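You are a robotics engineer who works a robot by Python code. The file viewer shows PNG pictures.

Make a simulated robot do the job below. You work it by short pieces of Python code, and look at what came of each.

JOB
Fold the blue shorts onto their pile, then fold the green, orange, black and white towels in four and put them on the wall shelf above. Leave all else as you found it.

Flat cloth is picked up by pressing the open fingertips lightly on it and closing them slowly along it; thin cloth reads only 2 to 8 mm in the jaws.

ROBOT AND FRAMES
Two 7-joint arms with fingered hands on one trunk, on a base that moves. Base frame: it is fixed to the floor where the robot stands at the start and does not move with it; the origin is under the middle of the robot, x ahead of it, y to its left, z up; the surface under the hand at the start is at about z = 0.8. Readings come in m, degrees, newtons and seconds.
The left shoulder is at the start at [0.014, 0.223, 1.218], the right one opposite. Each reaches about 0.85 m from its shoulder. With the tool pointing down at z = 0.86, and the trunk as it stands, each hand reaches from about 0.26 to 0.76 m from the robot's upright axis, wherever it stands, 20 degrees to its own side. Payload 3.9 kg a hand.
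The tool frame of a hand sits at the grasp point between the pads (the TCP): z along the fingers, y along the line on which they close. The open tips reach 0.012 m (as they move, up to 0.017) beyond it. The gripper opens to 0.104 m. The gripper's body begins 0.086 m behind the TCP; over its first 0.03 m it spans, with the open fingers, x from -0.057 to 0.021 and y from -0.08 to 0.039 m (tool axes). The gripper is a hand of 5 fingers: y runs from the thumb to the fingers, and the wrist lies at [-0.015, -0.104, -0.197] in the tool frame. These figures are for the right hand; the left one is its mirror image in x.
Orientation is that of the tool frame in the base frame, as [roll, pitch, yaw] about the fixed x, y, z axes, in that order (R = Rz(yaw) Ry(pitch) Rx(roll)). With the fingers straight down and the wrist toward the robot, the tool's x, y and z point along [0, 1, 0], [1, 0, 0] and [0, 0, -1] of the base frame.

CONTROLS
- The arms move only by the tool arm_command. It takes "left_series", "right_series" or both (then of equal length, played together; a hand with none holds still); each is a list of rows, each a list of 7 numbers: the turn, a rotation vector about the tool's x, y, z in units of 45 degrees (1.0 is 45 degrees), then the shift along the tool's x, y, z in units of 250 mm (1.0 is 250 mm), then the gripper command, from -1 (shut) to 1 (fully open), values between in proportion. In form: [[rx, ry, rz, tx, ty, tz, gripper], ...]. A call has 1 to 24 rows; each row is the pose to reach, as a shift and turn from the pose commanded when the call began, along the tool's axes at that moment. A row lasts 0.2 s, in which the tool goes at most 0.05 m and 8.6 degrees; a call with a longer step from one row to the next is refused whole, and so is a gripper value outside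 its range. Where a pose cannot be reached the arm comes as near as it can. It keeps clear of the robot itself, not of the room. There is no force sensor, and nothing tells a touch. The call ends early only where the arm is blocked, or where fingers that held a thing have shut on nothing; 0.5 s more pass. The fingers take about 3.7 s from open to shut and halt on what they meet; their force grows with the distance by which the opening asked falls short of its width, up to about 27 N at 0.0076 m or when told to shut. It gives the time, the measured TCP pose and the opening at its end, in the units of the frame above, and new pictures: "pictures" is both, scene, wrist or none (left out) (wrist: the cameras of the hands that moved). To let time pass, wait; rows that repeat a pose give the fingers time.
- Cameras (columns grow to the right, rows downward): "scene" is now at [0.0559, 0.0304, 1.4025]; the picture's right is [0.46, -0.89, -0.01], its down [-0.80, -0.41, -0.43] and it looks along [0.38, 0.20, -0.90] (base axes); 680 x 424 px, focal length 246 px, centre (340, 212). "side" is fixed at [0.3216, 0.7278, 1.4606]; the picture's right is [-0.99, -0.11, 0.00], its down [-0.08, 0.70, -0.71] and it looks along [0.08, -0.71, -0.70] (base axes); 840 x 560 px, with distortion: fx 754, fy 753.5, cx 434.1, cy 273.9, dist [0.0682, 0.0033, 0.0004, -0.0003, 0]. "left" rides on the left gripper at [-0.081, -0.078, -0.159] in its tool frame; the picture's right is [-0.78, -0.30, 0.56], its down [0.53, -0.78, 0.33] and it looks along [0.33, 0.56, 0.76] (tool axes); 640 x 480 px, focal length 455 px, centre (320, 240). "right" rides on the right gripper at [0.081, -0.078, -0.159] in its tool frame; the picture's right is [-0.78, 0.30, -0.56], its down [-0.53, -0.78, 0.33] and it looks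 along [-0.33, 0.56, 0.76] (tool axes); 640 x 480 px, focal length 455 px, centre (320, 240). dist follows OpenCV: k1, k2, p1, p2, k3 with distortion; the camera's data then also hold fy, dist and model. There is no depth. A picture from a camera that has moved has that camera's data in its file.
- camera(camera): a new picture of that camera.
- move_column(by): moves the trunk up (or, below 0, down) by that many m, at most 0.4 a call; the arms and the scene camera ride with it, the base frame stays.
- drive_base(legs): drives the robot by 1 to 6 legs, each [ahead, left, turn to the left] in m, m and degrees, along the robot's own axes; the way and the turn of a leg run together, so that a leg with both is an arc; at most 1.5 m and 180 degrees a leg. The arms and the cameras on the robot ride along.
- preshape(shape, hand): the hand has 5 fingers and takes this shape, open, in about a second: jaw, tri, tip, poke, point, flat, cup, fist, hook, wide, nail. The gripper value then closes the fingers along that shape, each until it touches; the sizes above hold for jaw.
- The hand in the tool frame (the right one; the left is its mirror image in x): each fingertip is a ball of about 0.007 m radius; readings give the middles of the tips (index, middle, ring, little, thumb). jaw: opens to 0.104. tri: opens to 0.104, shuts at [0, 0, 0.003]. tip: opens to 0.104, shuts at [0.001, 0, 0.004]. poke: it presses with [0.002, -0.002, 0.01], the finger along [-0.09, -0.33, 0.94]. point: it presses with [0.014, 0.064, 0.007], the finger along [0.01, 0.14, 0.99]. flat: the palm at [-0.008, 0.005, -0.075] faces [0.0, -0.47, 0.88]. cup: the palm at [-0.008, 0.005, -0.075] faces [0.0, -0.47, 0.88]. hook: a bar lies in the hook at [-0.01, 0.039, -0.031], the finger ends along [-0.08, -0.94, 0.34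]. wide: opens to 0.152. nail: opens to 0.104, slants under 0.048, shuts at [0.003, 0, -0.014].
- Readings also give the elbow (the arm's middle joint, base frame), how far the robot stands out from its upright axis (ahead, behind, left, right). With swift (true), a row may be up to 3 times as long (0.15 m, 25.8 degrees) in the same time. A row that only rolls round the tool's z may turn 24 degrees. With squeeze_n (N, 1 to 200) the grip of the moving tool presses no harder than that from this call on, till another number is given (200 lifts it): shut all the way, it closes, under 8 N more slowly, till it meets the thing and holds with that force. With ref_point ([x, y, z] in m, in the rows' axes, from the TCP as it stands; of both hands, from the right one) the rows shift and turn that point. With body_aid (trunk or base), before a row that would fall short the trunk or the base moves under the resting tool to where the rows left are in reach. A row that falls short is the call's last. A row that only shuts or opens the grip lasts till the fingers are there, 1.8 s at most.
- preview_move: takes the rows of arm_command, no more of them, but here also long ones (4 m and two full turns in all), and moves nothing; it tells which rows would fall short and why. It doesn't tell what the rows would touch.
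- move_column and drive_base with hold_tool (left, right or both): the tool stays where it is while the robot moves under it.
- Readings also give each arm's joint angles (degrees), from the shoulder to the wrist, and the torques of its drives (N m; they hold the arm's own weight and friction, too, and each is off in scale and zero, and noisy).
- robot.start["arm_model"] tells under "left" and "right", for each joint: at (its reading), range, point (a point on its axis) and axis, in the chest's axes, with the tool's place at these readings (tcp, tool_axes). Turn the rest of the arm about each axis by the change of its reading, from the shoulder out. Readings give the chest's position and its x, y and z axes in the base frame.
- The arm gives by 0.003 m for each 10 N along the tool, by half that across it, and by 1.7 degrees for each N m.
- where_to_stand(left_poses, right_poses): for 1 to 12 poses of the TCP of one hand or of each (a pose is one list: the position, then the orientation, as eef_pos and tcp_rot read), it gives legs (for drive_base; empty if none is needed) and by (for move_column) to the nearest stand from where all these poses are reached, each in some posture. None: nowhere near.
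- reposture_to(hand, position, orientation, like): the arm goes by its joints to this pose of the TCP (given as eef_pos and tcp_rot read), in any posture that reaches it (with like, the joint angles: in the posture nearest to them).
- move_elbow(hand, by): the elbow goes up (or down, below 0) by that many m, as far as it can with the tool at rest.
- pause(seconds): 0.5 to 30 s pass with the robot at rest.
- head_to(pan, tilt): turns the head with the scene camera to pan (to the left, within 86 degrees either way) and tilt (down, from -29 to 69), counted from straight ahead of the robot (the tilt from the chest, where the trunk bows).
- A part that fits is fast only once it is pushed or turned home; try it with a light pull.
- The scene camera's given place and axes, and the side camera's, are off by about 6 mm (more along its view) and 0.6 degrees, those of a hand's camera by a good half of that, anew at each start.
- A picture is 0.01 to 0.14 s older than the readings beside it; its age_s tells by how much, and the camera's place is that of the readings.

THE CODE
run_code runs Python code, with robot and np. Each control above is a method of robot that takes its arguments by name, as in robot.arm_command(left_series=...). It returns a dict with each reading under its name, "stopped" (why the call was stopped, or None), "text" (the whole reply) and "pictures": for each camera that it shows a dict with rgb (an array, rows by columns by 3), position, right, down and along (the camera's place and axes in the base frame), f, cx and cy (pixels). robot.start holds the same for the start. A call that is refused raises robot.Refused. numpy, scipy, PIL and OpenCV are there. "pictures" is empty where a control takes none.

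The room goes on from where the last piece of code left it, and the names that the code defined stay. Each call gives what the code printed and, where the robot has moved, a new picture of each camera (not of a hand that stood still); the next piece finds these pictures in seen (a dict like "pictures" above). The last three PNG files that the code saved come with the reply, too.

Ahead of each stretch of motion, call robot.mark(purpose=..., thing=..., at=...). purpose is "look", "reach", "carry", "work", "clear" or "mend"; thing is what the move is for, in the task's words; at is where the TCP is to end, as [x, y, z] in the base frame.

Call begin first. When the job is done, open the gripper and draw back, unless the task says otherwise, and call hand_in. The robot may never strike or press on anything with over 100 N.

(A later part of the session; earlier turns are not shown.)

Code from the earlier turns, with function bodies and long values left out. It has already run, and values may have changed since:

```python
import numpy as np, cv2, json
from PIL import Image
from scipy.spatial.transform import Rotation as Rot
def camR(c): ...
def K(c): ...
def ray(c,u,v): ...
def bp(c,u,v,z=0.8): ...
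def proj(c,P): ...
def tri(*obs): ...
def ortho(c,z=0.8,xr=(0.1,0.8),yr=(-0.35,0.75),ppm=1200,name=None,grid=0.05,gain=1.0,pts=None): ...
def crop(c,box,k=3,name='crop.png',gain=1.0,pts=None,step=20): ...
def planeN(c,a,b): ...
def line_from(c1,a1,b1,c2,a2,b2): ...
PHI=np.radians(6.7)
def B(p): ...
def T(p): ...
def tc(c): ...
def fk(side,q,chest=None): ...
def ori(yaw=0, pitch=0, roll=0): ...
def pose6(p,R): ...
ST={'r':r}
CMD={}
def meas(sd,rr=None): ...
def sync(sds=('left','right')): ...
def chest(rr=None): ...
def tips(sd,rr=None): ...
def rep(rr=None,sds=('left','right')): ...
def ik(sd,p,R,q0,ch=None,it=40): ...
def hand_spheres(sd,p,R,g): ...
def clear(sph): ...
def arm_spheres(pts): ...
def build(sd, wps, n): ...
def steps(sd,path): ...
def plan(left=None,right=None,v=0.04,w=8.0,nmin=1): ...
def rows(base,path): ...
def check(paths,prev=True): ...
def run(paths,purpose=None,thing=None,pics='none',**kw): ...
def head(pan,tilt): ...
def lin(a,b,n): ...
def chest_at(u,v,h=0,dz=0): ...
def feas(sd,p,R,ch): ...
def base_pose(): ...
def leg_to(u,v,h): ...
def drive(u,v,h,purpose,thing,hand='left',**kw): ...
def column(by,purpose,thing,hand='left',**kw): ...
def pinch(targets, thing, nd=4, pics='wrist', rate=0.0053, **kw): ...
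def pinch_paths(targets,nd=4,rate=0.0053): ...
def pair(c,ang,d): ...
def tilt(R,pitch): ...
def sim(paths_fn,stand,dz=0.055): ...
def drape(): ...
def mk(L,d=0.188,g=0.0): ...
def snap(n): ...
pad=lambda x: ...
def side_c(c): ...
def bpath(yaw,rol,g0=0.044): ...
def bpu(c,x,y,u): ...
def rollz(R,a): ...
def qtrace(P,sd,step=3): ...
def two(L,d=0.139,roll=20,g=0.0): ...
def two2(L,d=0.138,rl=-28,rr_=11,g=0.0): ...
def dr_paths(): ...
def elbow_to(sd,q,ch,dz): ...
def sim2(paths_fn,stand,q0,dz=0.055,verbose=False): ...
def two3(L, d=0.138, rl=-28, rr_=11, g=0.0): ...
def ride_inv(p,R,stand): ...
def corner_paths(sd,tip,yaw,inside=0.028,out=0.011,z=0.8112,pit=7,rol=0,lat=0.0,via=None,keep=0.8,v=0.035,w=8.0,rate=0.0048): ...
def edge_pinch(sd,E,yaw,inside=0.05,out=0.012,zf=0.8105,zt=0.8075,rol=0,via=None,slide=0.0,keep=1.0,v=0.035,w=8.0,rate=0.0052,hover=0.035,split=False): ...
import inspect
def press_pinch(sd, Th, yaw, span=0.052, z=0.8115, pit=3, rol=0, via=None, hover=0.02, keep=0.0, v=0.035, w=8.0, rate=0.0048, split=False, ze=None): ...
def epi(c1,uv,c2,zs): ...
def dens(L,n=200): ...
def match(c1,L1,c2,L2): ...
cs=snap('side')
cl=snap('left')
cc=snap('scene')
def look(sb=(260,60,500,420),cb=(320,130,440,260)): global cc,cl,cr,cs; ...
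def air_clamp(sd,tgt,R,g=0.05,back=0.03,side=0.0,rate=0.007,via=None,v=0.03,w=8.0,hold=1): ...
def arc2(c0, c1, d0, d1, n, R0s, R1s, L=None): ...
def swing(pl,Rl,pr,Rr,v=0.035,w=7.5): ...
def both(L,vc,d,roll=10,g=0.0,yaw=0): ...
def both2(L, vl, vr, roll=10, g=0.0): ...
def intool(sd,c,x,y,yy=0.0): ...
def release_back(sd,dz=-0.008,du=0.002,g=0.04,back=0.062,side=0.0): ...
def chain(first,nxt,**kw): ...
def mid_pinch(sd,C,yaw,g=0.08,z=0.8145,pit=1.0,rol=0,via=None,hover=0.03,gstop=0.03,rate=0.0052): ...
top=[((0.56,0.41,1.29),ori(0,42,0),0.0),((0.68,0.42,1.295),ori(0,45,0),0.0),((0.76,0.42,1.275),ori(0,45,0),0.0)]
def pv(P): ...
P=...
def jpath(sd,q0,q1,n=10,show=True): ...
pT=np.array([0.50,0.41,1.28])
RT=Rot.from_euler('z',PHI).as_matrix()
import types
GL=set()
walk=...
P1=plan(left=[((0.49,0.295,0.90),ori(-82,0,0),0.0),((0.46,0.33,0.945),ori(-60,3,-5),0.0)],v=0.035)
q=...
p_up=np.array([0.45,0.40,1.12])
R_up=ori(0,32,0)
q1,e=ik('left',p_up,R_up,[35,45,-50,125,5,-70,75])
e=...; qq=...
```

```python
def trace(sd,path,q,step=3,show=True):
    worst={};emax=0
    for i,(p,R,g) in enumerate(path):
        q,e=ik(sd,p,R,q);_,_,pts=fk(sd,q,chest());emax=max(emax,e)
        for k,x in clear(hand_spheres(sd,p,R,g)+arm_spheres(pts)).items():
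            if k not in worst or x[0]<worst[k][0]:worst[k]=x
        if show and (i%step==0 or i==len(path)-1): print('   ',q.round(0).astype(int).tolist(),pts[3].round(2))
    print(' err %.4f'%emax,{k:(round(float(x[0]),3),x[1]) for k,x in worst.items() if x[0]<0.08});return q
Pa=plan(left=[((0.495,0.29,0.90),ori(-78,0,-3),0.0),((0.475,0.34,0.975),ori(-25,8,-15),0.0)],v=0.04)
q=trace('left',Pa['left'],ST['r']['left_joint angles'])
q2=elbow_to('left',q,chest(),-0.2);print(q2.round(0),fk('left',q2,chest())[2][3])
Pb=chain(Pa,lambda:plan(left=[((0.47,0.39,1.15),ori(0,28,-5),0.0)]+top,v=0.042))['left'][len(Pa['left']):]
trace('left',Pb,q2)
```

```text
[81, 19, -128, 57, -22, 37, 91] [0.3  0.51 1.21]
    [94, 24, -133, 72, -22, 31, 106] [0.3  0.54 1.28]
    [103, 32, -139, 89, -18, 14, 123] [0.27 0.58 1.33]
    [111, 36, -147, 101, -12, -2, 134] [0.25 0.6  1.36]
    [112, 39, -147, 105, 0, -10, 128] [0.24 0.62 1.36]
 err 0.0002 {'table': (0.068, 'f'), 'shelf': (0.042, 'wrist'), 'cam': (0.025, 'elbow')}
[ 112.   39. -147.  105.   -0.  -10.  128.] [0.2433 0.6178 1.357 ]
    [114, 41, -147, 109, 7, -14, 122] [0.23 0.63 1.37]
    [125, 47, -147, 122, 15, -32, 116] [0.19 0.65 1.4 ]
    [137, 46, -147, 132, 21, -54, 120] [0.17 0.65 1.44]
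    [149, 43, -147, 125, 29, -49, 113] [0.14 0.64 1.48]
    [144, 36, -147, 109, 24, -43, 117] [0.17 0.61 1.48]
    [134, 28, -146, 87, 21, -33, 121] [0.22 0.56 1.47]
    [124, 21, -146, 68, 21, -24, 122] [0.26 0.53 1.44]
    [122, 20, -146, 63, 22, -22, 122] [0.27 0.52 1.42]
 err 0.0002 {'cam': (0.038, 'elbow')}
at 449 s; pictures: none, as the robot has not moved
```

```python
Pa=plan(left=[((0.497,0.287,0.89),ori(-86,0,2),0.0),((0.48,0.32,0.94),ori(-75,4,10),0.0)],v=0.03)
q=trace('left',Pa['left'],ST['r']['left_joint angles'])
for dz in (-0.1,-0.2):
    q2=elbow_to('left',q,chest(),dz);print(q2.round(0),fk('left',q2,chest())[2][3])
    Pb=chain(Pa,lambda:plan(left=[((0.47,0.36,1.04),ori(-40,10,5),0.0),((0.47,0.39,1.17),ori(-10,28,0),0.0)]+top,v=0.042))['left'][len(Pa['left']):]
    trace('left',Pb,q2)
```

```text
[81, 19, -128, 57, -22, 37, 90] [0.3  0.51 1.22]
    [96, 28, -134, 80, -26, 24, 101] [0.29 0.56 1.29]
    [103, 34, -139, 93, -29, 11, 106] [0.27 0.59 1.33]
 err 0.0001 {'table': (0.069, 'f'), 'shelf': (0.044, 'wrist'), 'cam': (0.035, 'elbow')}
[ 78.  45. -99.  93. -84.  32. 143.] [0.2328 0.639  1.2216]
    [79, 47, -100, 96, -88, 31, 149] [0.23 0.65 1.23]
    [65, 52, -76, 105, -109, 42, 172] [0.19 0.67 1.19]
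    [30, 28, -17, 114, -135, 82, 172] [0.16 0.57 1.03]
    [28, 9, 0, 125, -154, 95, 172] [0.16 0.47 1.  ]
    [36, 0, 4, 131, -164, 100, 172] [0.2  0.42 1.02]
    [49, 1, 2, 119, -164, 90, 172] [0.25 0.43 1.07]
    [54, 2, 2, 101, -164, 73, 172] [0.27 0.43 1.1 ]
    [61, 3, 1, 80, -164, 59, 172] [0.29 0.44 1.13]
    [66, 3, 0, 63, -164, 47, 172] [0.3  0.44 1.16]
 err 0.0766 {}
[  52.   42.  -61.   93. -102.   53.  141.] [0.2005 0.626  1.1246]
    [51, 43, -60, 96, -104, 53, 146] [0.2  0.63 1.13]
    [50, 48, -56, 105, -113, 53, 167] [0.18 0.65 1.13]
    [30, 28, -17, 114, -135, 82, 172] [0.16 0.57 1.03]
    [28, 9, 0, 125, -154, 95, 172] [0.16 0.47 1.  ]
    [36, 0, 4, 131, -164, 100, 172] [0.2  0.42 1.02]
    [49, 1, 2, 119, -164, 90, 172] [0.25 0.43 1.07]
    [54, 2, 2, 101, -164, 73, 172] [0.27 0.43 1.1 ]
    [61, 3, 1, 80, -164, 59, 172] [0.29 0.44 1.13]
    [66, 3, 0, 63, -164, 47, 172] [0.3  0.44 1.16]
 err 0.0766 {}
at 449 s; pictures: none, as the robot has not moved
```

```python
def repost(sd,p,R,like,purpose,thing):
    robot.mark(purpose=purpose,thing=thing,at=[float(x) for x in B(p).round(4)])
    rr=robot.reposture_to(hand=sd,position=[float(x) for x in B(p)],orientation=[float(x) for x in Rot.from_matrix(RT@R).as_euler('xyz',degrees=True)],like=[float(x) for x in like])
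    ST['r']=rr;CMD[sd]=(np.array(p,float),R,CMD[sd][2]);rep(sds=[sd]);return rr
Pa=plan(left=[((0.497,0.288,0.89),ori(-85,0,0),0.0),((0.47,0.335,0.95),ori(-68,3,-4),0.0)],v=0.028)
run(Pa,'carry','green towel');rep(sds=['left'])
look(None,cb=(280,150,400,260))
q1,e=ik('left',np.array([0.45,0.40,1.14]),ori(0,32,0),[43,54,-48,137,10,-80,65]);jpath('left',ST['r']['left_joint angles'],q1,show=False)
```

```text
t 450.4 stopped None base [-0.0154  0.1982] 0.2 chest [-0.046   0.2     1.2746]
  left p [0.4692 0.3333 0.9498] err [-0.0008 -0.0017 -0.0002] rot err 0.1 gap 0.0144 elbow [0.2614 0.6056 1.318 ]
    q [102.1, 36.5, -134.9, 88.7, -28.2, 24.5, 117.2] tq [22.2, -2.31, 6.62, -2.45, 0.49, -0.14, 0.01]
{'shelf': (0.06, 'f'), 'cam': (0.042, 'elbow')}
at 451 s; pictures: scene, left, side, c.png
```

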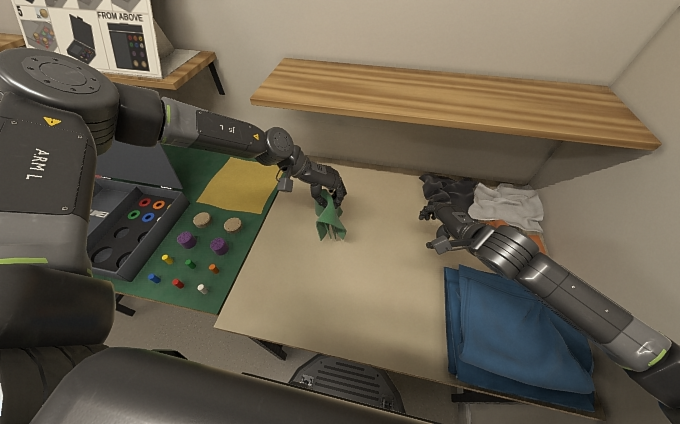

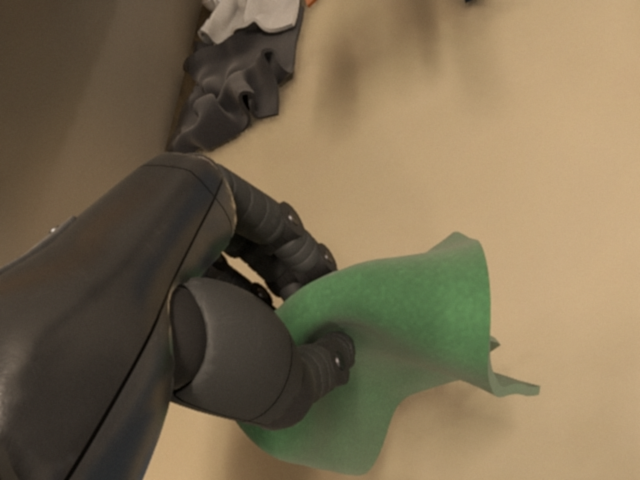

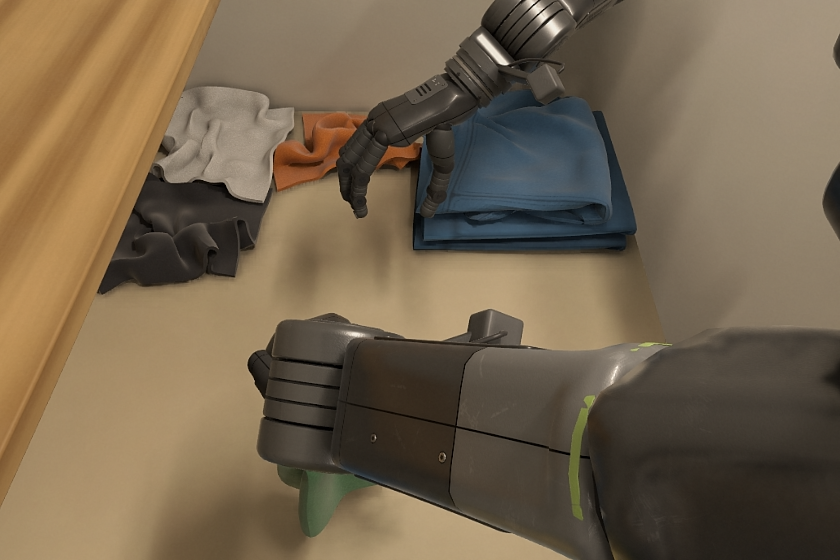

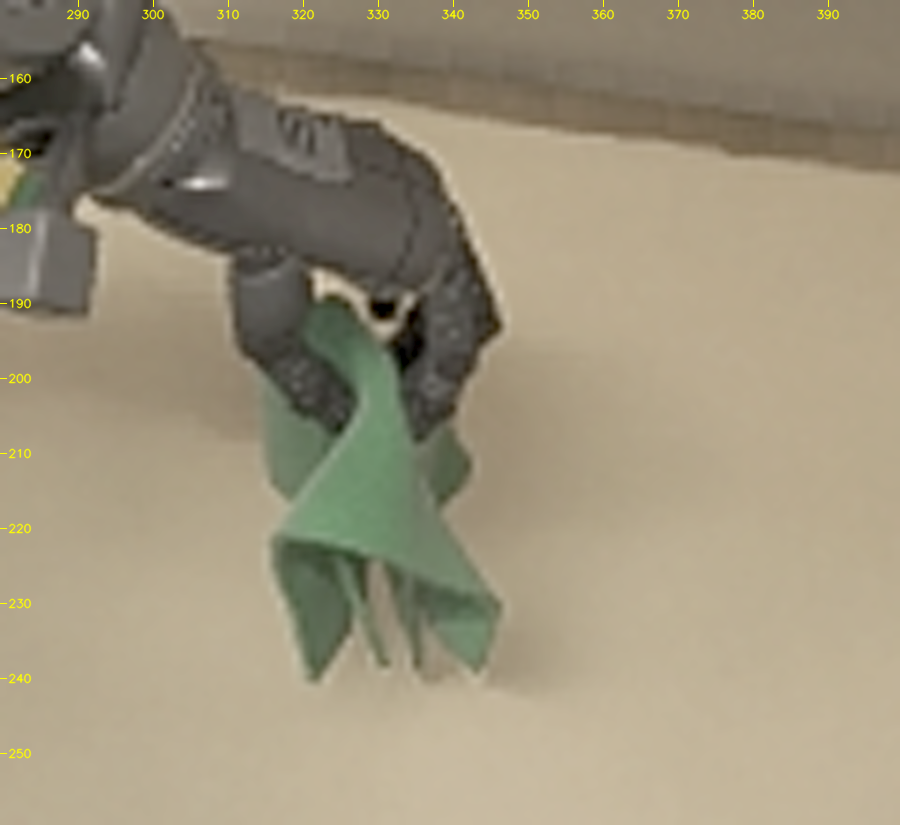

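```python
repost('left',np.array([0.45,0.40,1.14]),ori(0,32,0),q1,'carry','green towel')
P=plan(left=[((0.475,0.39,1.235),ori(0,38,6),0.0),((0.56,0.375,1.30),ori(0,42,12),0.0),((0.68,0.36,1.305),ori(0,42,15),0.0),((0.745,0.355,1.29),ori(0,42,15),0.0)],v=0.04)
check(P)
```

```text
Traceback (most recent call last):
  File "code205", line 1, in <module>
    repost('left',np.array([0.45,0.40,1.14]),ori(0,32,0),q1,'carry','green towel')
    ~~~~~~^^^^^^^^^^^^^^^^^^^^^^^^^^^^^^^^^^^^^^^^^^^^^^^^^^^^^^^^^^^^^^^^^^^^^^^^
  File "code204", line 3, in repost
    rr=robot.reposture_to(hand=sd,position=[float(x) for x in B(p)],orientation=[float(x) for x in Rot.from_matrix(RT@R).as_euler('xyz',degrees=True)],like=[float(x) for x in like])
Refused: it found no way there; nothing moved
at 451 s; pictures: scene, side
```

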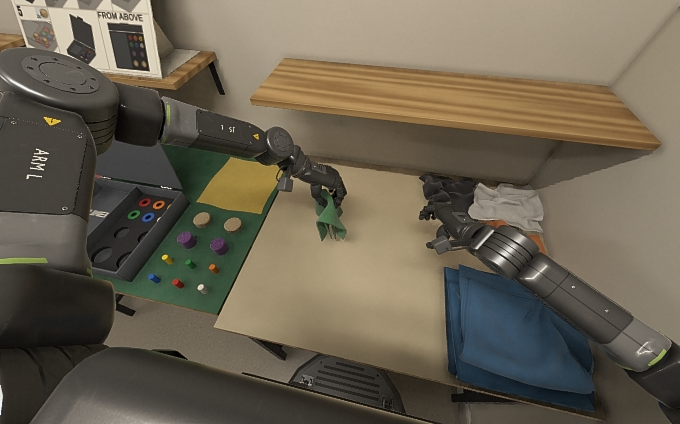

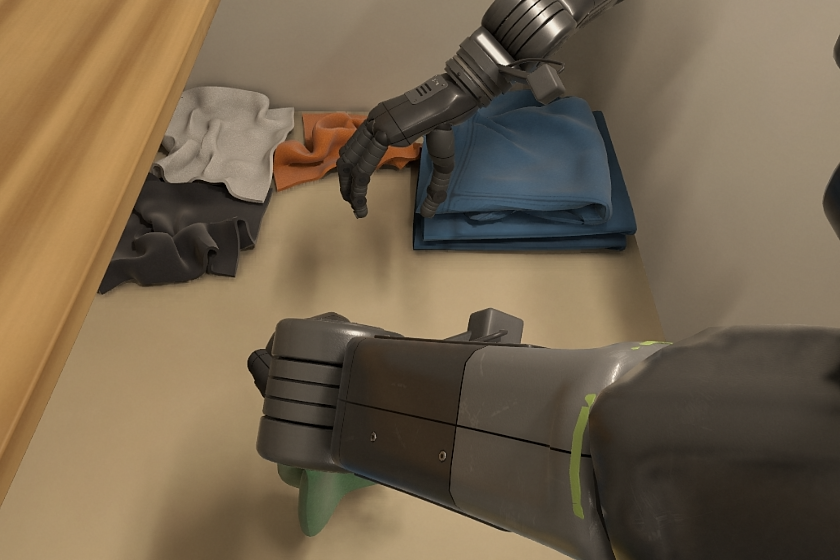

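```python
Pa=plan(left=[((0.465,0.36,0.985),ori(-30,8,-16),0.0),((0.47,0.375,1.03),ori(0,16,-12),0.0)],v=0.035)
q=trace('left',Pa['left'],ST['r']['left_joint angles'],2);print(pv(Pa))
q[2]=-141;q,_=ik('left',*Pa['left'][-1][:2],q)
q2=elbow_to('left',q,chest(),-0.24);print(q2.round(0),fk('left',q2,chest())[2][3])
```

```text
[103, 38, -136, 90, -27, 22, 119] [0.26 0.61 1.32]
    [106, 41, -139, 95, -25, 14, 127] [0.24 0.63 1.33]
    [111, 43, -145, 102, -22, 4, 138] [0.23 0.64 1.35]
    [115, 46, -147, 111, 10, -13, 116] [0.22 0.65 1.36]
    [117, 46, -147, 119, 11, -32, 123] [0.21 0.65 1.37]
    [119, 43, -146, 123, 13, -45, 128] [0.22 0.64 1.38]
 err 0.0013 {'cam': (0.044, 'elbow')}
every row is in reach
[ 42.  53. -51. 123.  26. -65.  65.] [0.1444 0.6731 1.1272]
at 452 s; pictures: scene, side
```

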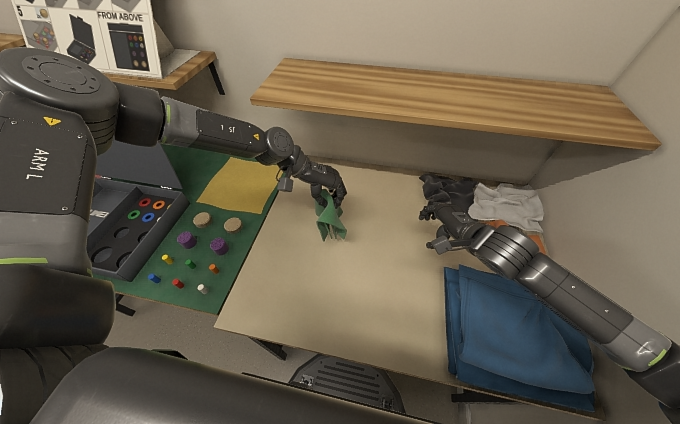

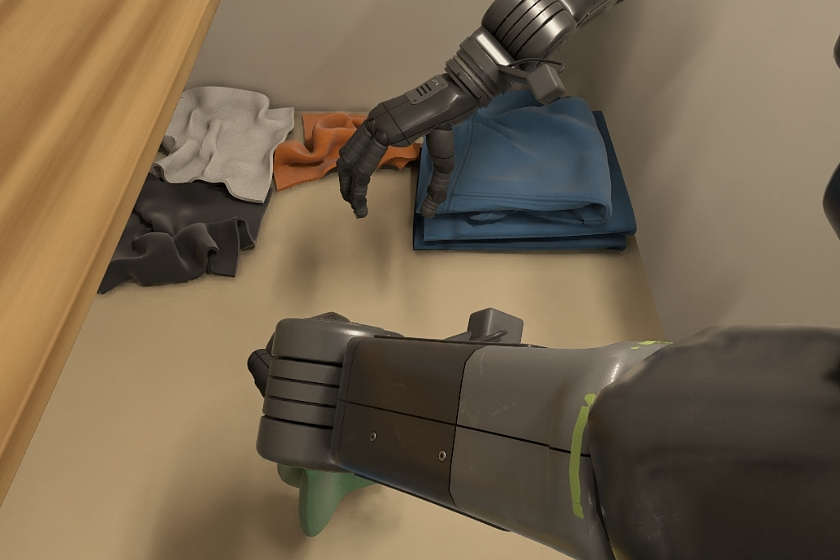

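```python
run(Pa,'carry','green towel');
rr=robot.move_elbow(hand='left',by=-0.23);ST['r']=rr;rep(sds=['left'])
P=plan(left=[((0.465,0.38,1.14),ori(0,30,0),0.0),((0.48,0.38,1.235),ori(0,38,6),0.0),((0.56,0.37,1.30),ori(0,42,12),0.0),((0.68,0.36,1.305),ori(0,42,15),0.0),((0.745,0.355,1.29),ori(0,42,15),0.0)],v=0.04)
check(P);qtrace(P,'left')
```

```text
t 458.1 stopped None base [-0.0154  0.1982] 0.2 chest [-0.0466  0.1995  1.275 ]
  left p [0.4687 0.3727 1.03  ] err [-0.0013 -0.0023  0.    ] rot err 0.3 gap 0.0143 elbow [0.1308 0.6421 1.074 ]
    q [30.6, 44.0, -35.3, 123.2, 24.3, -70.6, 53.4] tq [15.88, 7.59, 6.09, 4.68, -1.0, 1.16, 0.11]
left 18 rows ikerr 0.0000 q [ 80.  12. -49.  62.   0. -62.  40.] elbow [0.313 0.474 1.233] {}
preview: every row is in reach
left fingertips at the last pose, as now bent (base frame): [[0.71, 0.435, 1.296], [0.707, 0.45, 1.301], [0.699, 0.464, 1.304], [0.687, 0.475, 1.316], [0.69, 0.441, 1.285]]
    [32, 44, -35, 125, 22, -73, 54]
    [39, 42, -37, 132, 15, -85, 53]
    [53, 38, -39, 133, 11, -96, 48]
    [67, 30, -42, 119, 8, -96, 42]
    [73, 23, -46, 95, 3, -83, 40]
    [78, 15, -48, 73, 1, -69, 39]
    [80, 12, -49, 62, 0, -62, 40]
at 458 s; pictures: scene, left, side
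```

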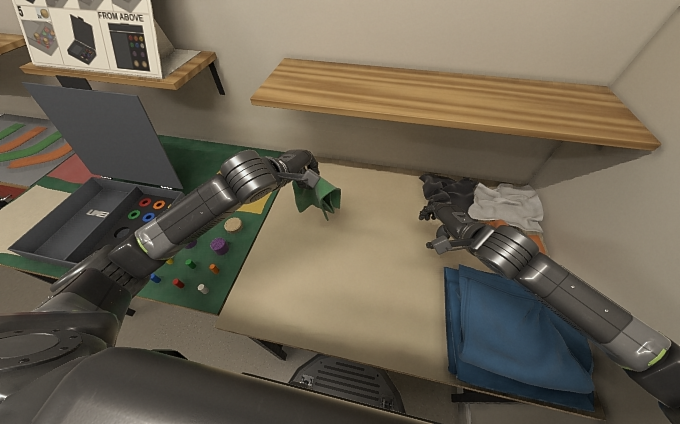

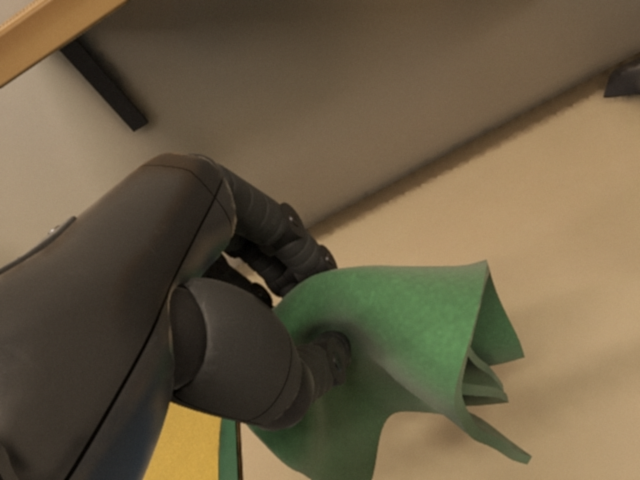

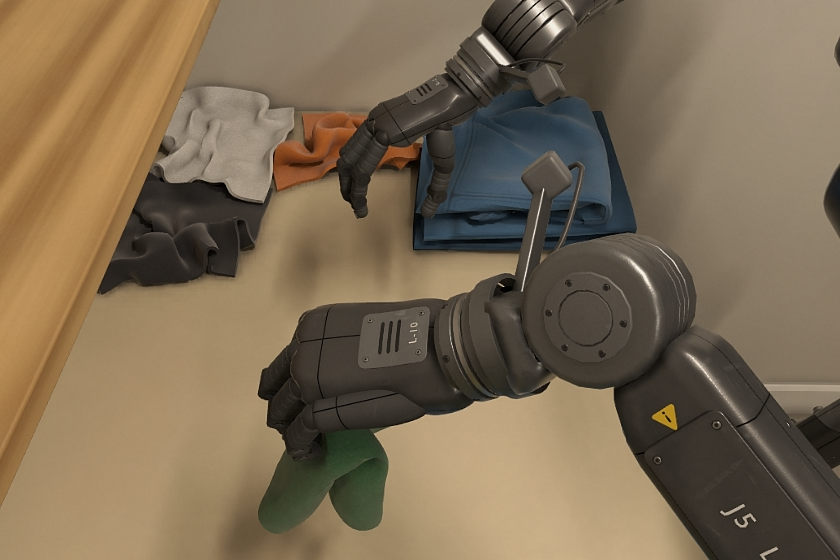

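```python
look(sb=(220,380,440,560),cb=(275,150,365,235));crop(cl,(230,230,560,480),2.8,'b.png',gain=1.6);
```

```text
at 458 s; pictures: a.png, c.png, b.png
```

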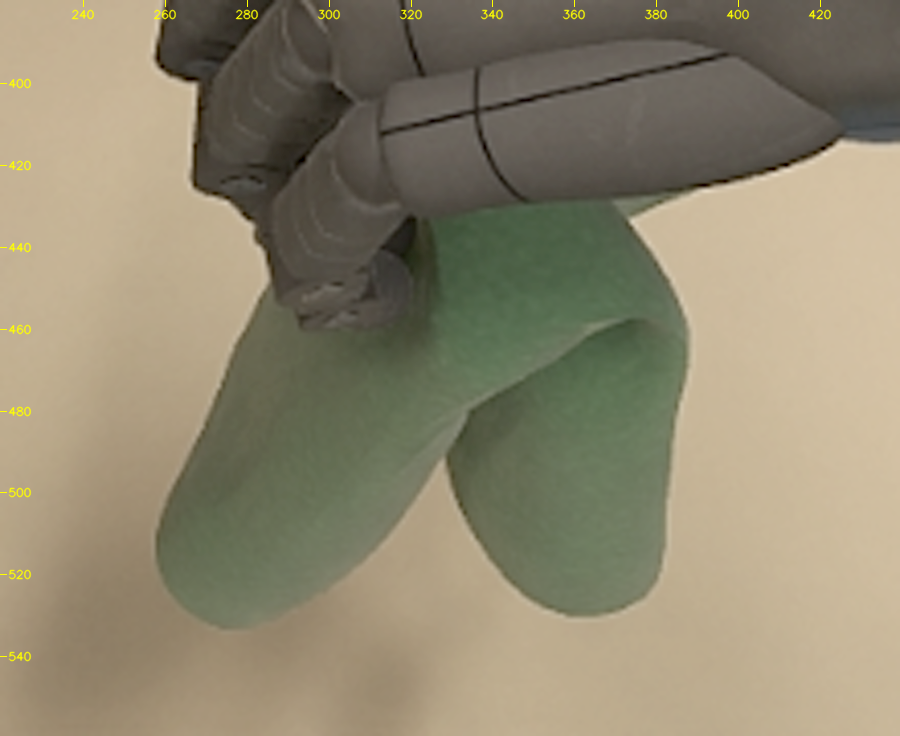

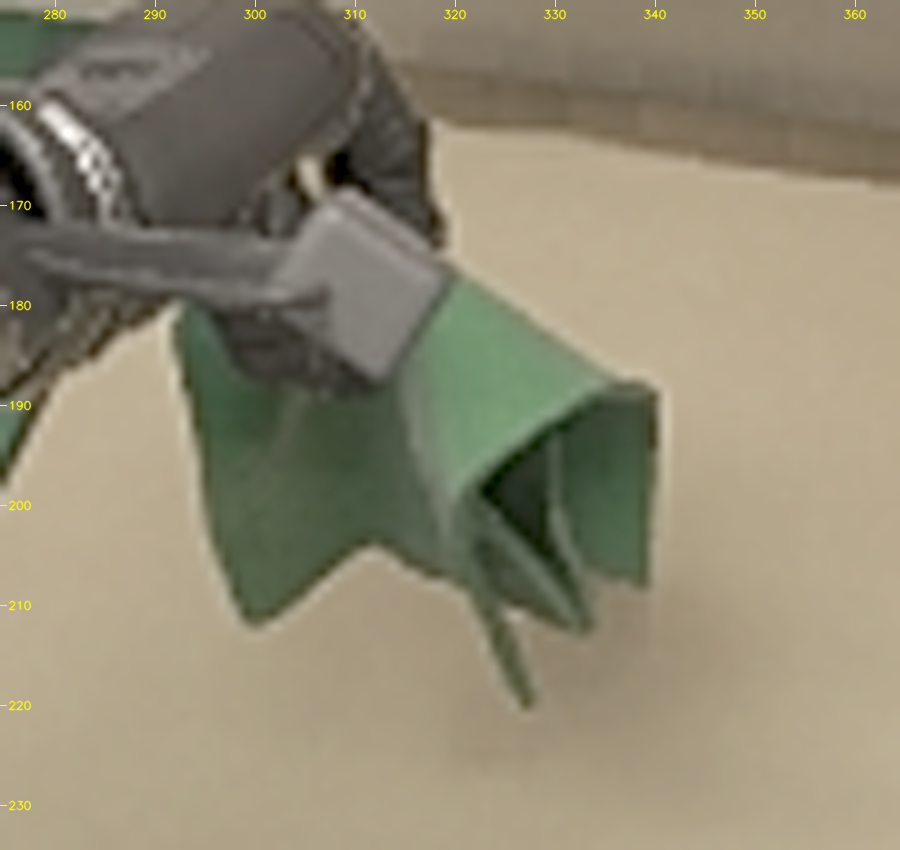

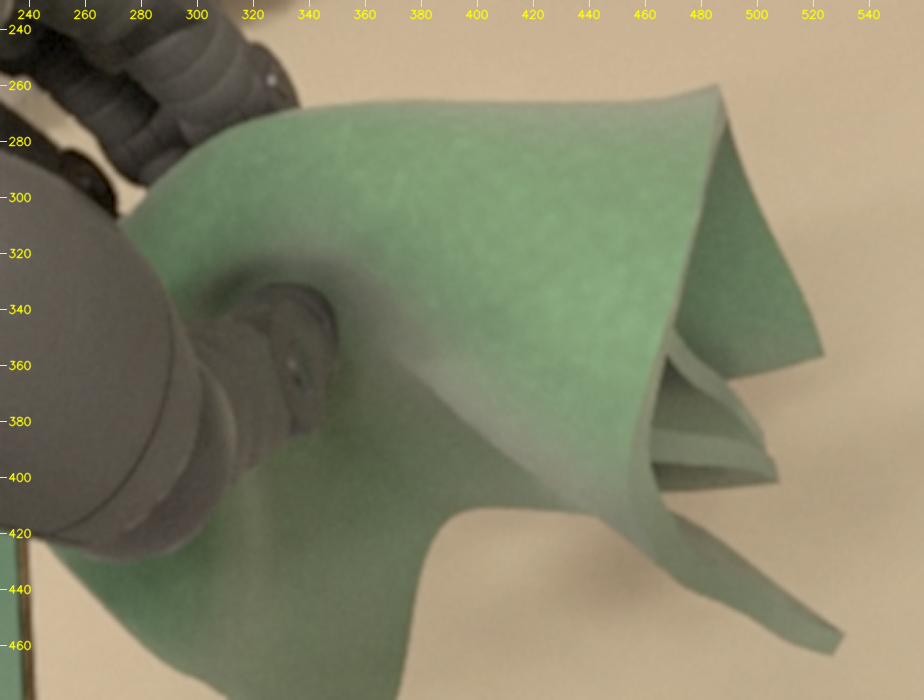

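```python
P=plan(left=[((0.465,0.38,1.14),ori(0,30,0),0.0),((0.48,0.38,1.24),ori(0,40,3),0.0),((0.56,0.375,1.305),ori(0,46,5),0.0),((0.68,0.37,1.305),ori(0,48,6),0.0),((0.755,0.365,1.285),ori(0,48,6),0.0)],v=0.04)
run(P,'carry','green towel');rep(sds=['left'])
look(sb=(0,200,300,560),cb=(280,20,420,140));Image.fromarray(cl['rgb']).save('b.png')
```

```text
t 463.2 stopped None base [-0.0154  0.1982] 0.2 chest [-0.045   0.1989  1.2747]
  left p [0.7543 0.3639 1.2857] err [-0.0007 -0.0011  0.0007] rot err 0.3 gap 0.0146 elbow [0.3034 0.5    1.205 ]
    q [74.8, 16.1, -44.0, 66.1, 1.0, -50.8, 41.7] tq [27.62, 0.75, 5.52, 5.58, -0.86, 1.3, 0.0]
at 463 s; pictures: scene, left, side, a.png, c.png, b.png
```

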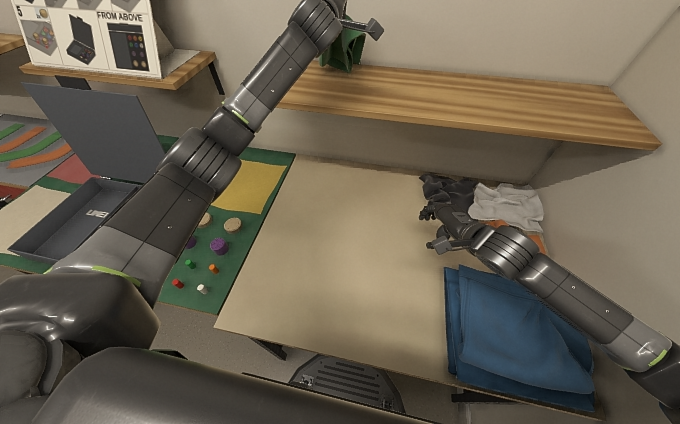

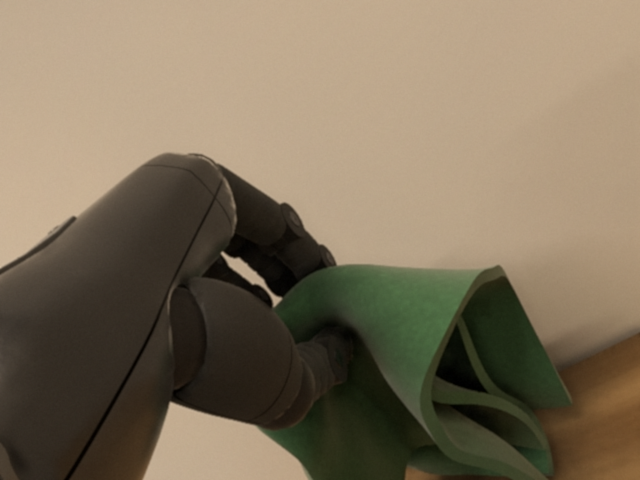

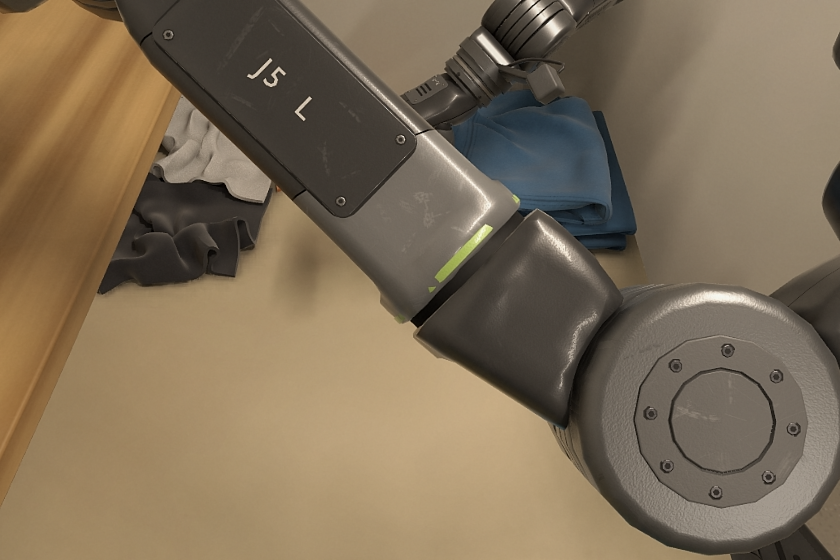

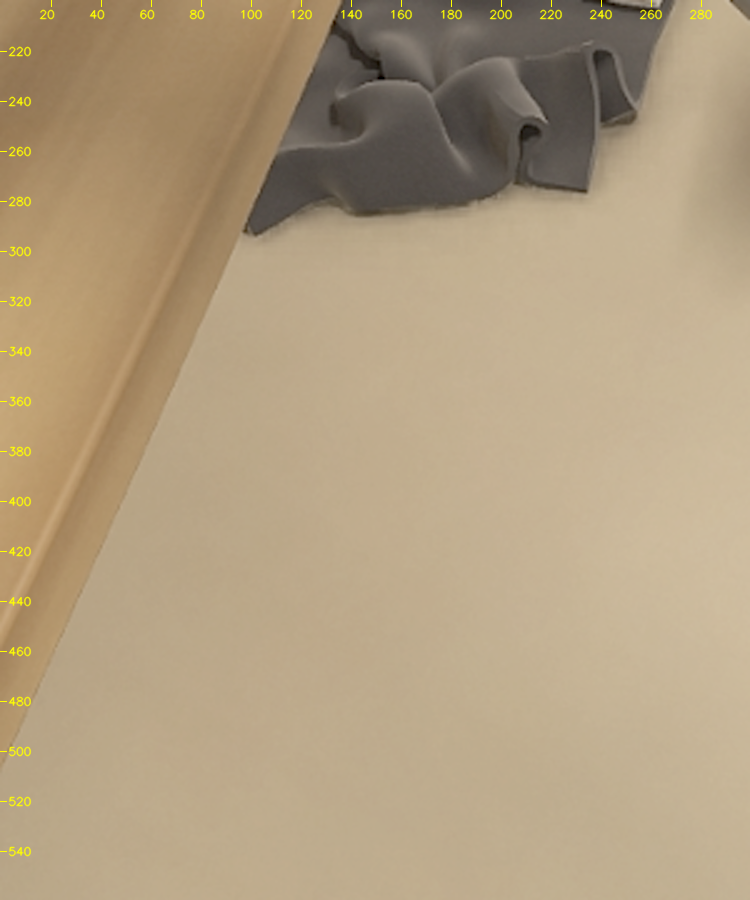

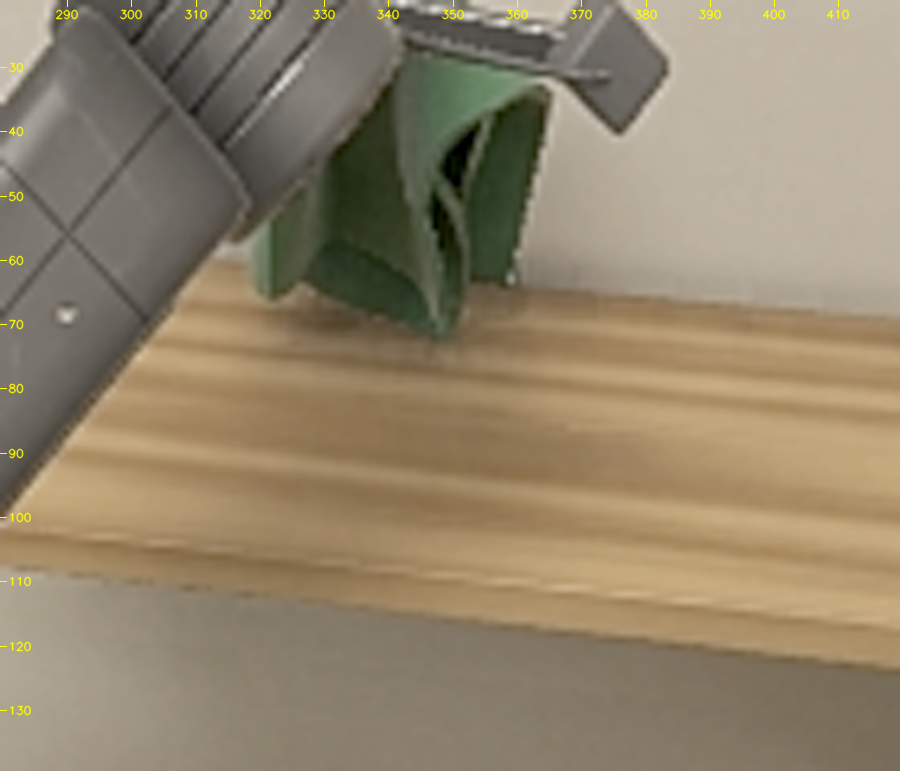

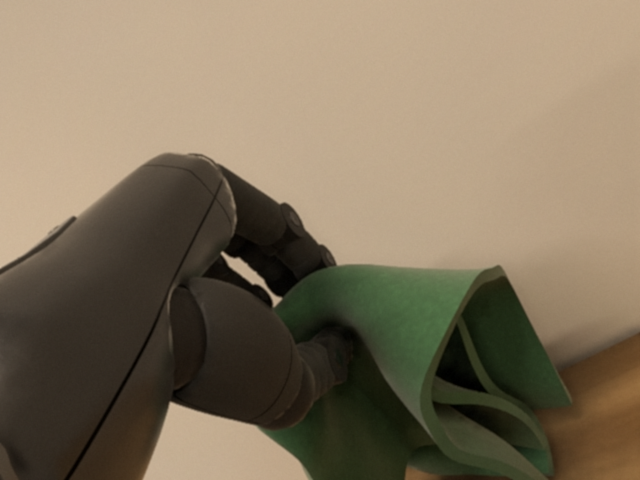

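```python
print(tri((cl,571,403),(cc,359,64)),tri((cl,552,478),(cc,349,72)))
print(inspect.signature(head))
rr=robot.head_to(pan=8,tilt=38);ST['r']=rr
look(None,cb=(260,60,420,200))
```

```text
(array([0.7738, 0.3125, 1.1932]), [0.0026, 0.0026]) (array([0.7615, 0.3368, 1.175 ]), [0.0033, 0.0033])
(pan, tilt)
at 464 s; pictures: scene, side, c.png
```

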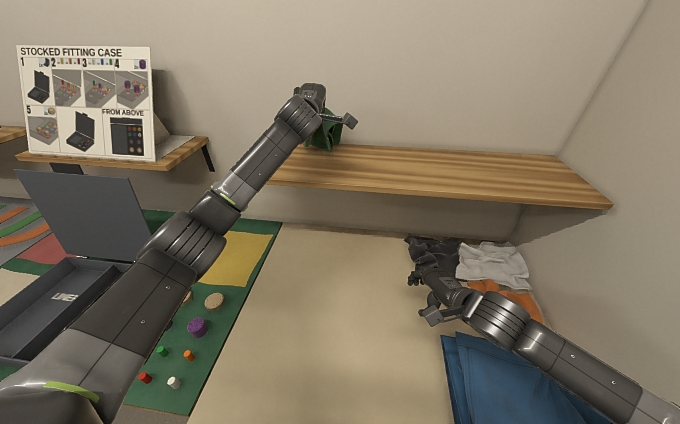

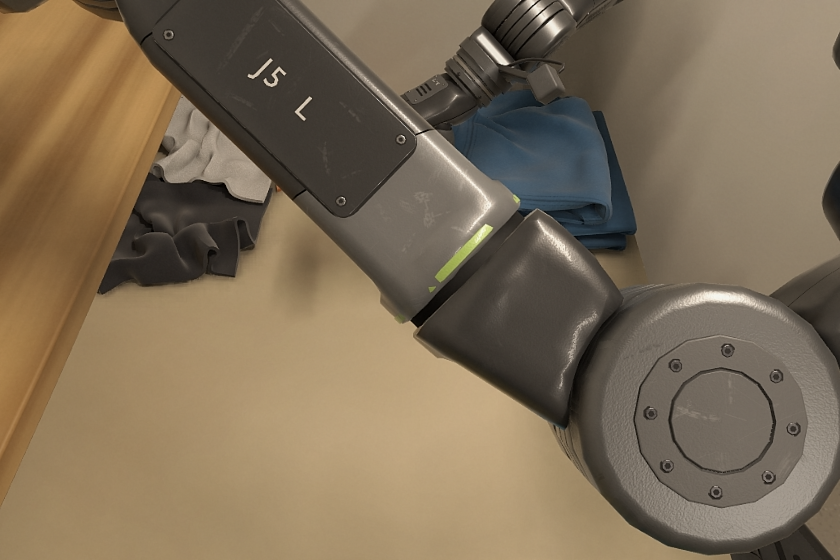

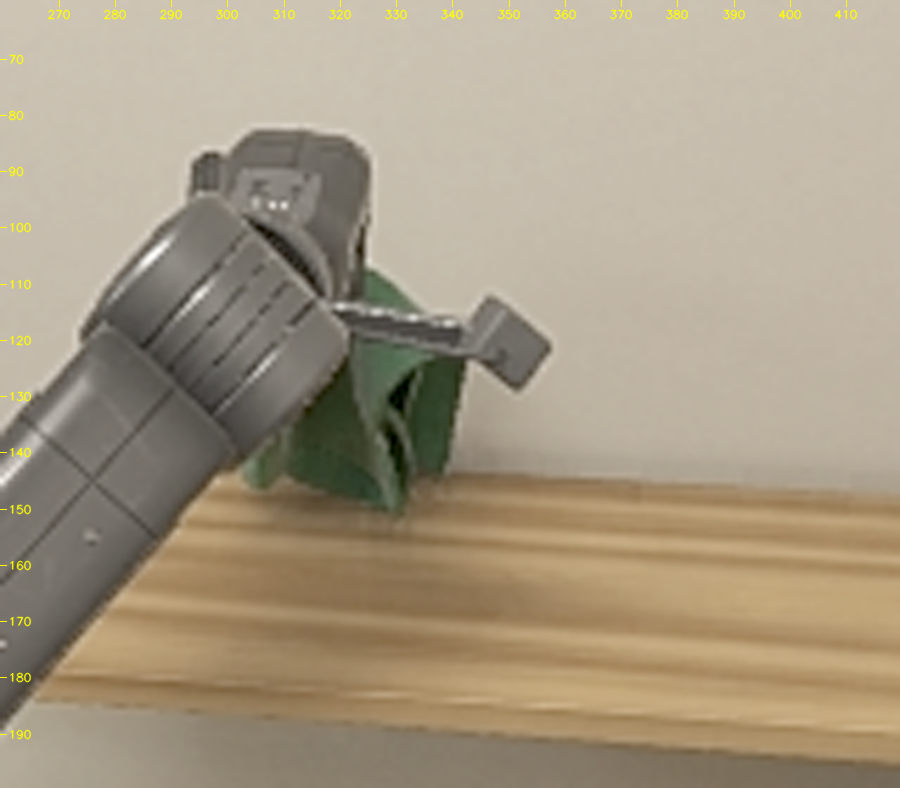

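```python
P=plan(left=[((0.735,0.378,1.273),ori(-3,48,5),0.0),((0.705,0.398,1.248),ori(-5,48,3),0.0),((0.675,0.418,1.22),ori(-5,48,0),0.0),((0.657,0.428,1.203),ori(-4,48,0),0.0)],v=0.014)
check(P,prev=False)
run(P,'carry','green towel');rep(sds=['left']);print(tips('left'))
look(sb=None,cb=(240,90,380,210));Image.fromarray(cl['rgb']).save('b.png')
```

```text
left 14 rows ikerr 0.0003 q [ 53.  38. -38.  96.  10. -46.  44.] elbow [0.216 0.614 1.129] {'shelf': (0.031, 'th')}
t 468.4 stopped None base [-0.0154  0.1982] 0.2 chest [-0.0457  0.1996  1.2747]
  left p [0.6565 0.4259 1.2031] err [-0.0005 -0.0021  0.0001] rot err 0.2 gap 0.0146 elbow [0.2156 0.61   1.125 ]
    q [52.6, 37.0, -36.9, 96.8, 10.0, -46.6, 43.2] tq [22.89, 3.69, 6.46, 4.19, -0.86, 1.14, 0.06]
[[0.6676 0.4194 1.2098]
 [0.6697 0.4362 1.2114]
 [0.6662 0.4533 1.2113]
 [0.6585 0.4687 1.2203]
 [0.6523 0.4281 1.1968]]
at 468 s; pictures: scene, left, side, c.png, b.png
```

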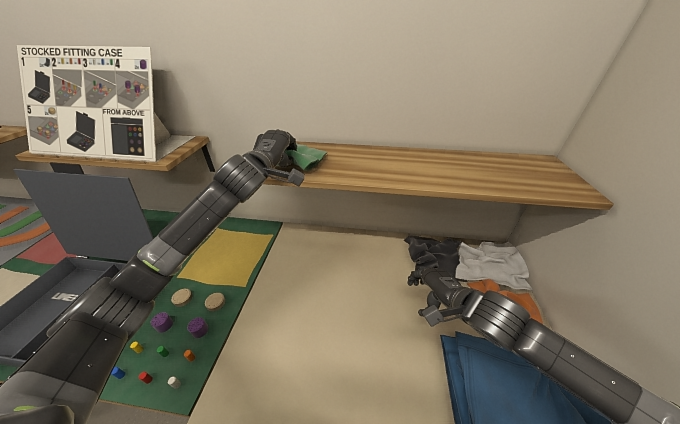

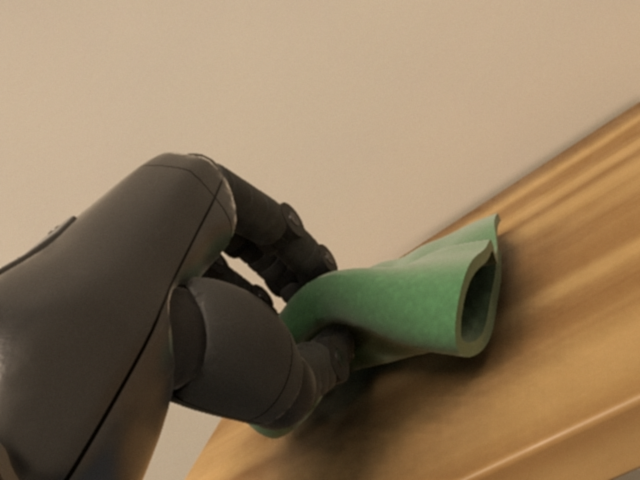

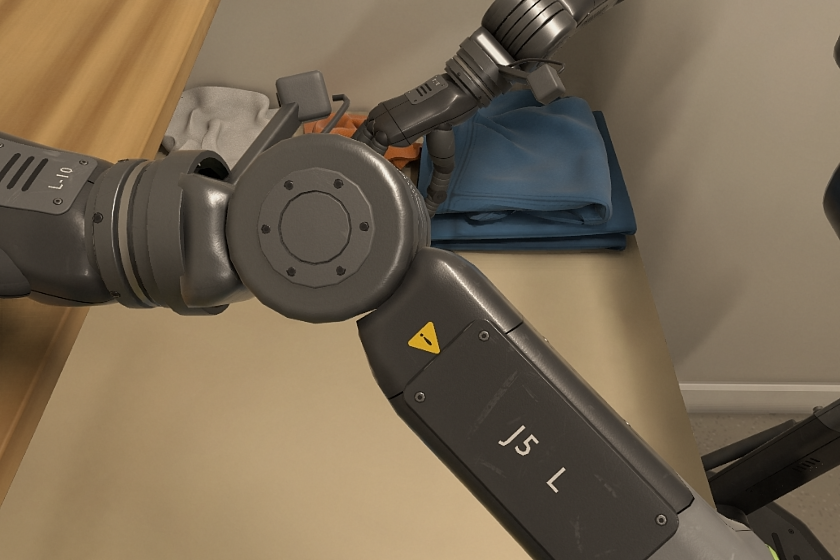

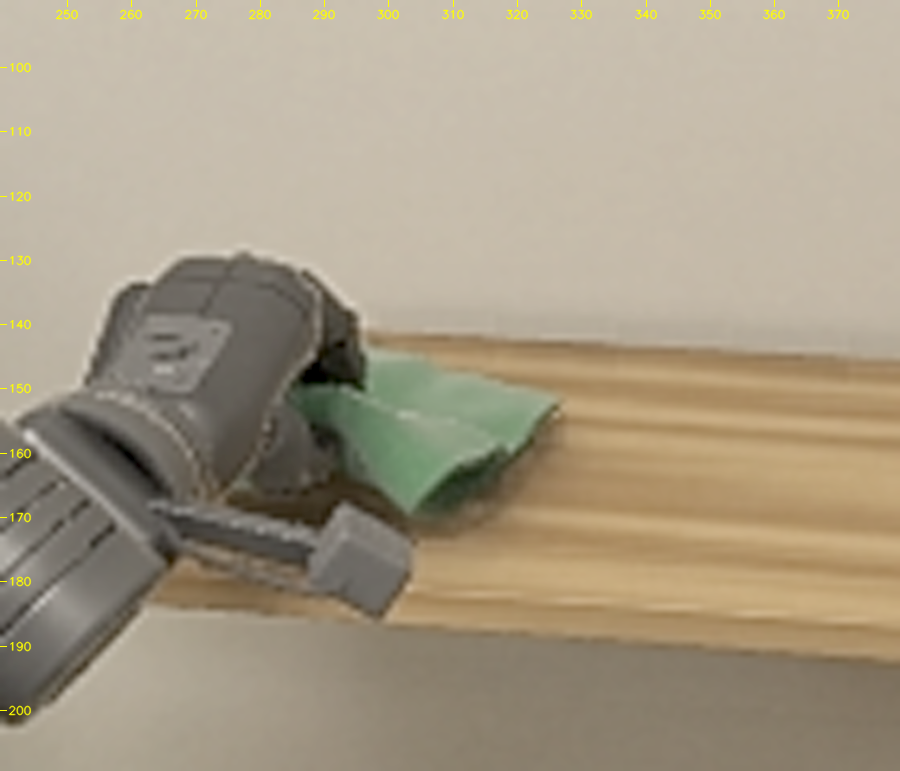

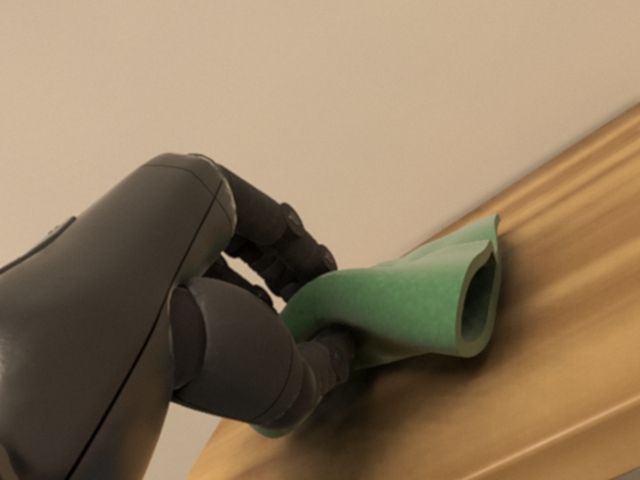

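```python
def plane(c,a,b):
    n=np.cross(ray(c,*a),ray(c,*b));n/=np.linalg.norm(n);return n,n@c['position']
crop(cl,(440,380,640,480),4,'a.png',gain=1.3,step=10);crop(cs,(0,330,120,520),5,'b.png',gain=1.3,step=10);crop(cc,(290,170,400,205),8,'c.png',step=5);
```

```text
at 468 s; pictures: a.png, b.png, c.png
```

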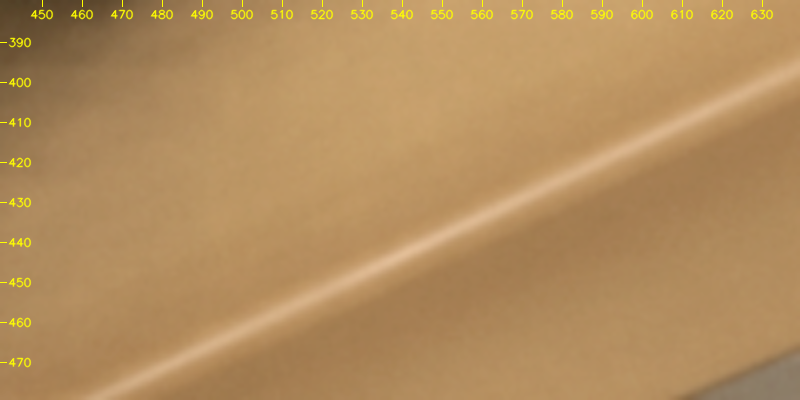

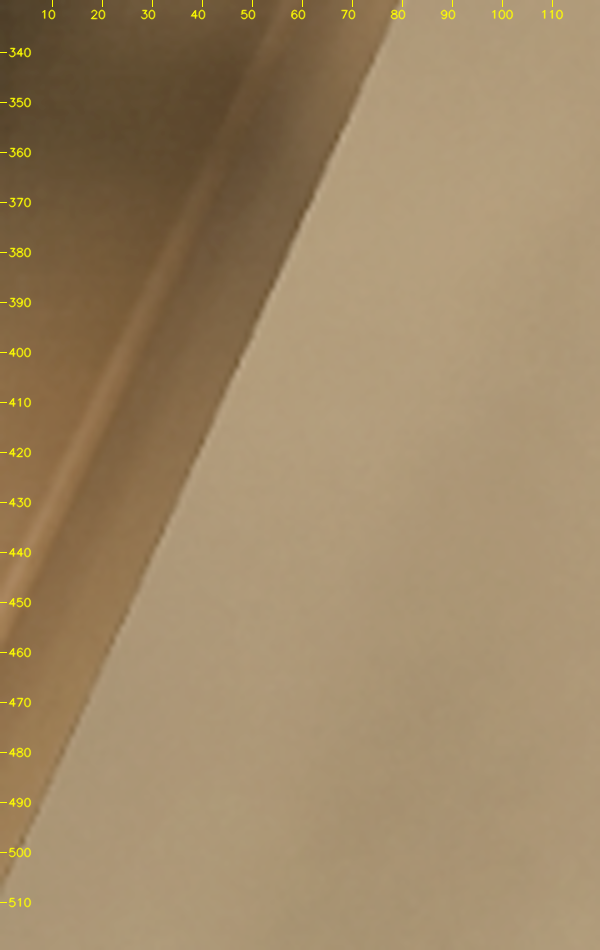

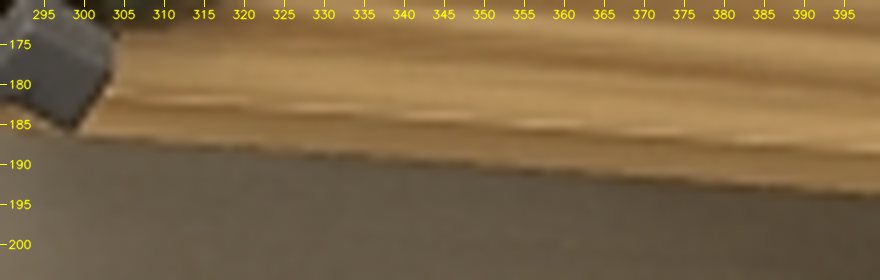

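```python
PL=[plane(cl,(464,479),(639,396)),plane(cs,(1,450),(52,338)),plane(cc,(316,182),(397,188))]
for i,j in [(0,1),(1,2),(0,2)]:
    v0=0.33;A=np.array([[PL[i][0][0],PL[i][0][2]],[PL[j][0][0],PL[j][0][2]]]);b=np.array([PL[i][1]-PL[i][0][1]*v0,PL[j][1]-PL[j][0][1]*v0]);print(i,j,np.linalg.solve(A,b))
SH=1.167
def pin_release(sd,F,yaw,zs,g0=0.015,g1=0.062,p0=13,p1=6.5,stack=0.011,nd=7,lift=0.05):
    # F: where the fingertips pin the stack; then the thumb opens away from them
    def pose(pit,g,cmd,zf):
        R=ori(yaw,pit,0);return (np.array([F[0],F[1],zf])-R@np.array([0,g/2+0.0075,0.004]),R,cmd)
    zf=zs+stack+0.007
    a=pose(p0,g0,0.0,zf)
    P=build(sd,[a],nd)
    n=int(np.ceil((g1-g0)/0.006))
    for t in np.arange(1,n+1)/n: g=g0+(g1-g0)*t;P.append(pose(p0+(p1-p0)*min(1,t*1.5),g,g,zf))
    return P
P={'left':pin_release('left',(0.668,0.427),-3,SH)}
check(P);qtrace(P,'left')
```

```text
0 1 [0.6028 1.1551]
1 2 [0.5977 1.1633]
0 2 [0.5733 1.1785]
left 15 rows ikerr 0.0001 q [ 75.  31. -45.  76.  45. -83.  25.] elbow [0.276 0.578 1.216] {'shelf': (0.033, 'th')}
preview: every row is in reach
left fingertips at the last pose, as now bent (base frame): [[0.588, 0.492, 1.183], [0.589, 0.51, 1.183], [0.583, 0.526, 1.186], [0.582, 0.541, 1.199], [0.566, 0.499, 1.183]]
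    [55, 38, -38, 95, 15, -49, 41]
    [66, 35, -42, 88, 32, -64, 33]
    [74, 31, -44, 76, 41, -76, 26]
    [75, 30, -45, 75, 43, -79, 25]
    [76, 30, -45, 74, 45, -82, 25]
    [75, 31, -45, 76, 45, -83, 25]
at 468 s; pictures: scene, side
```

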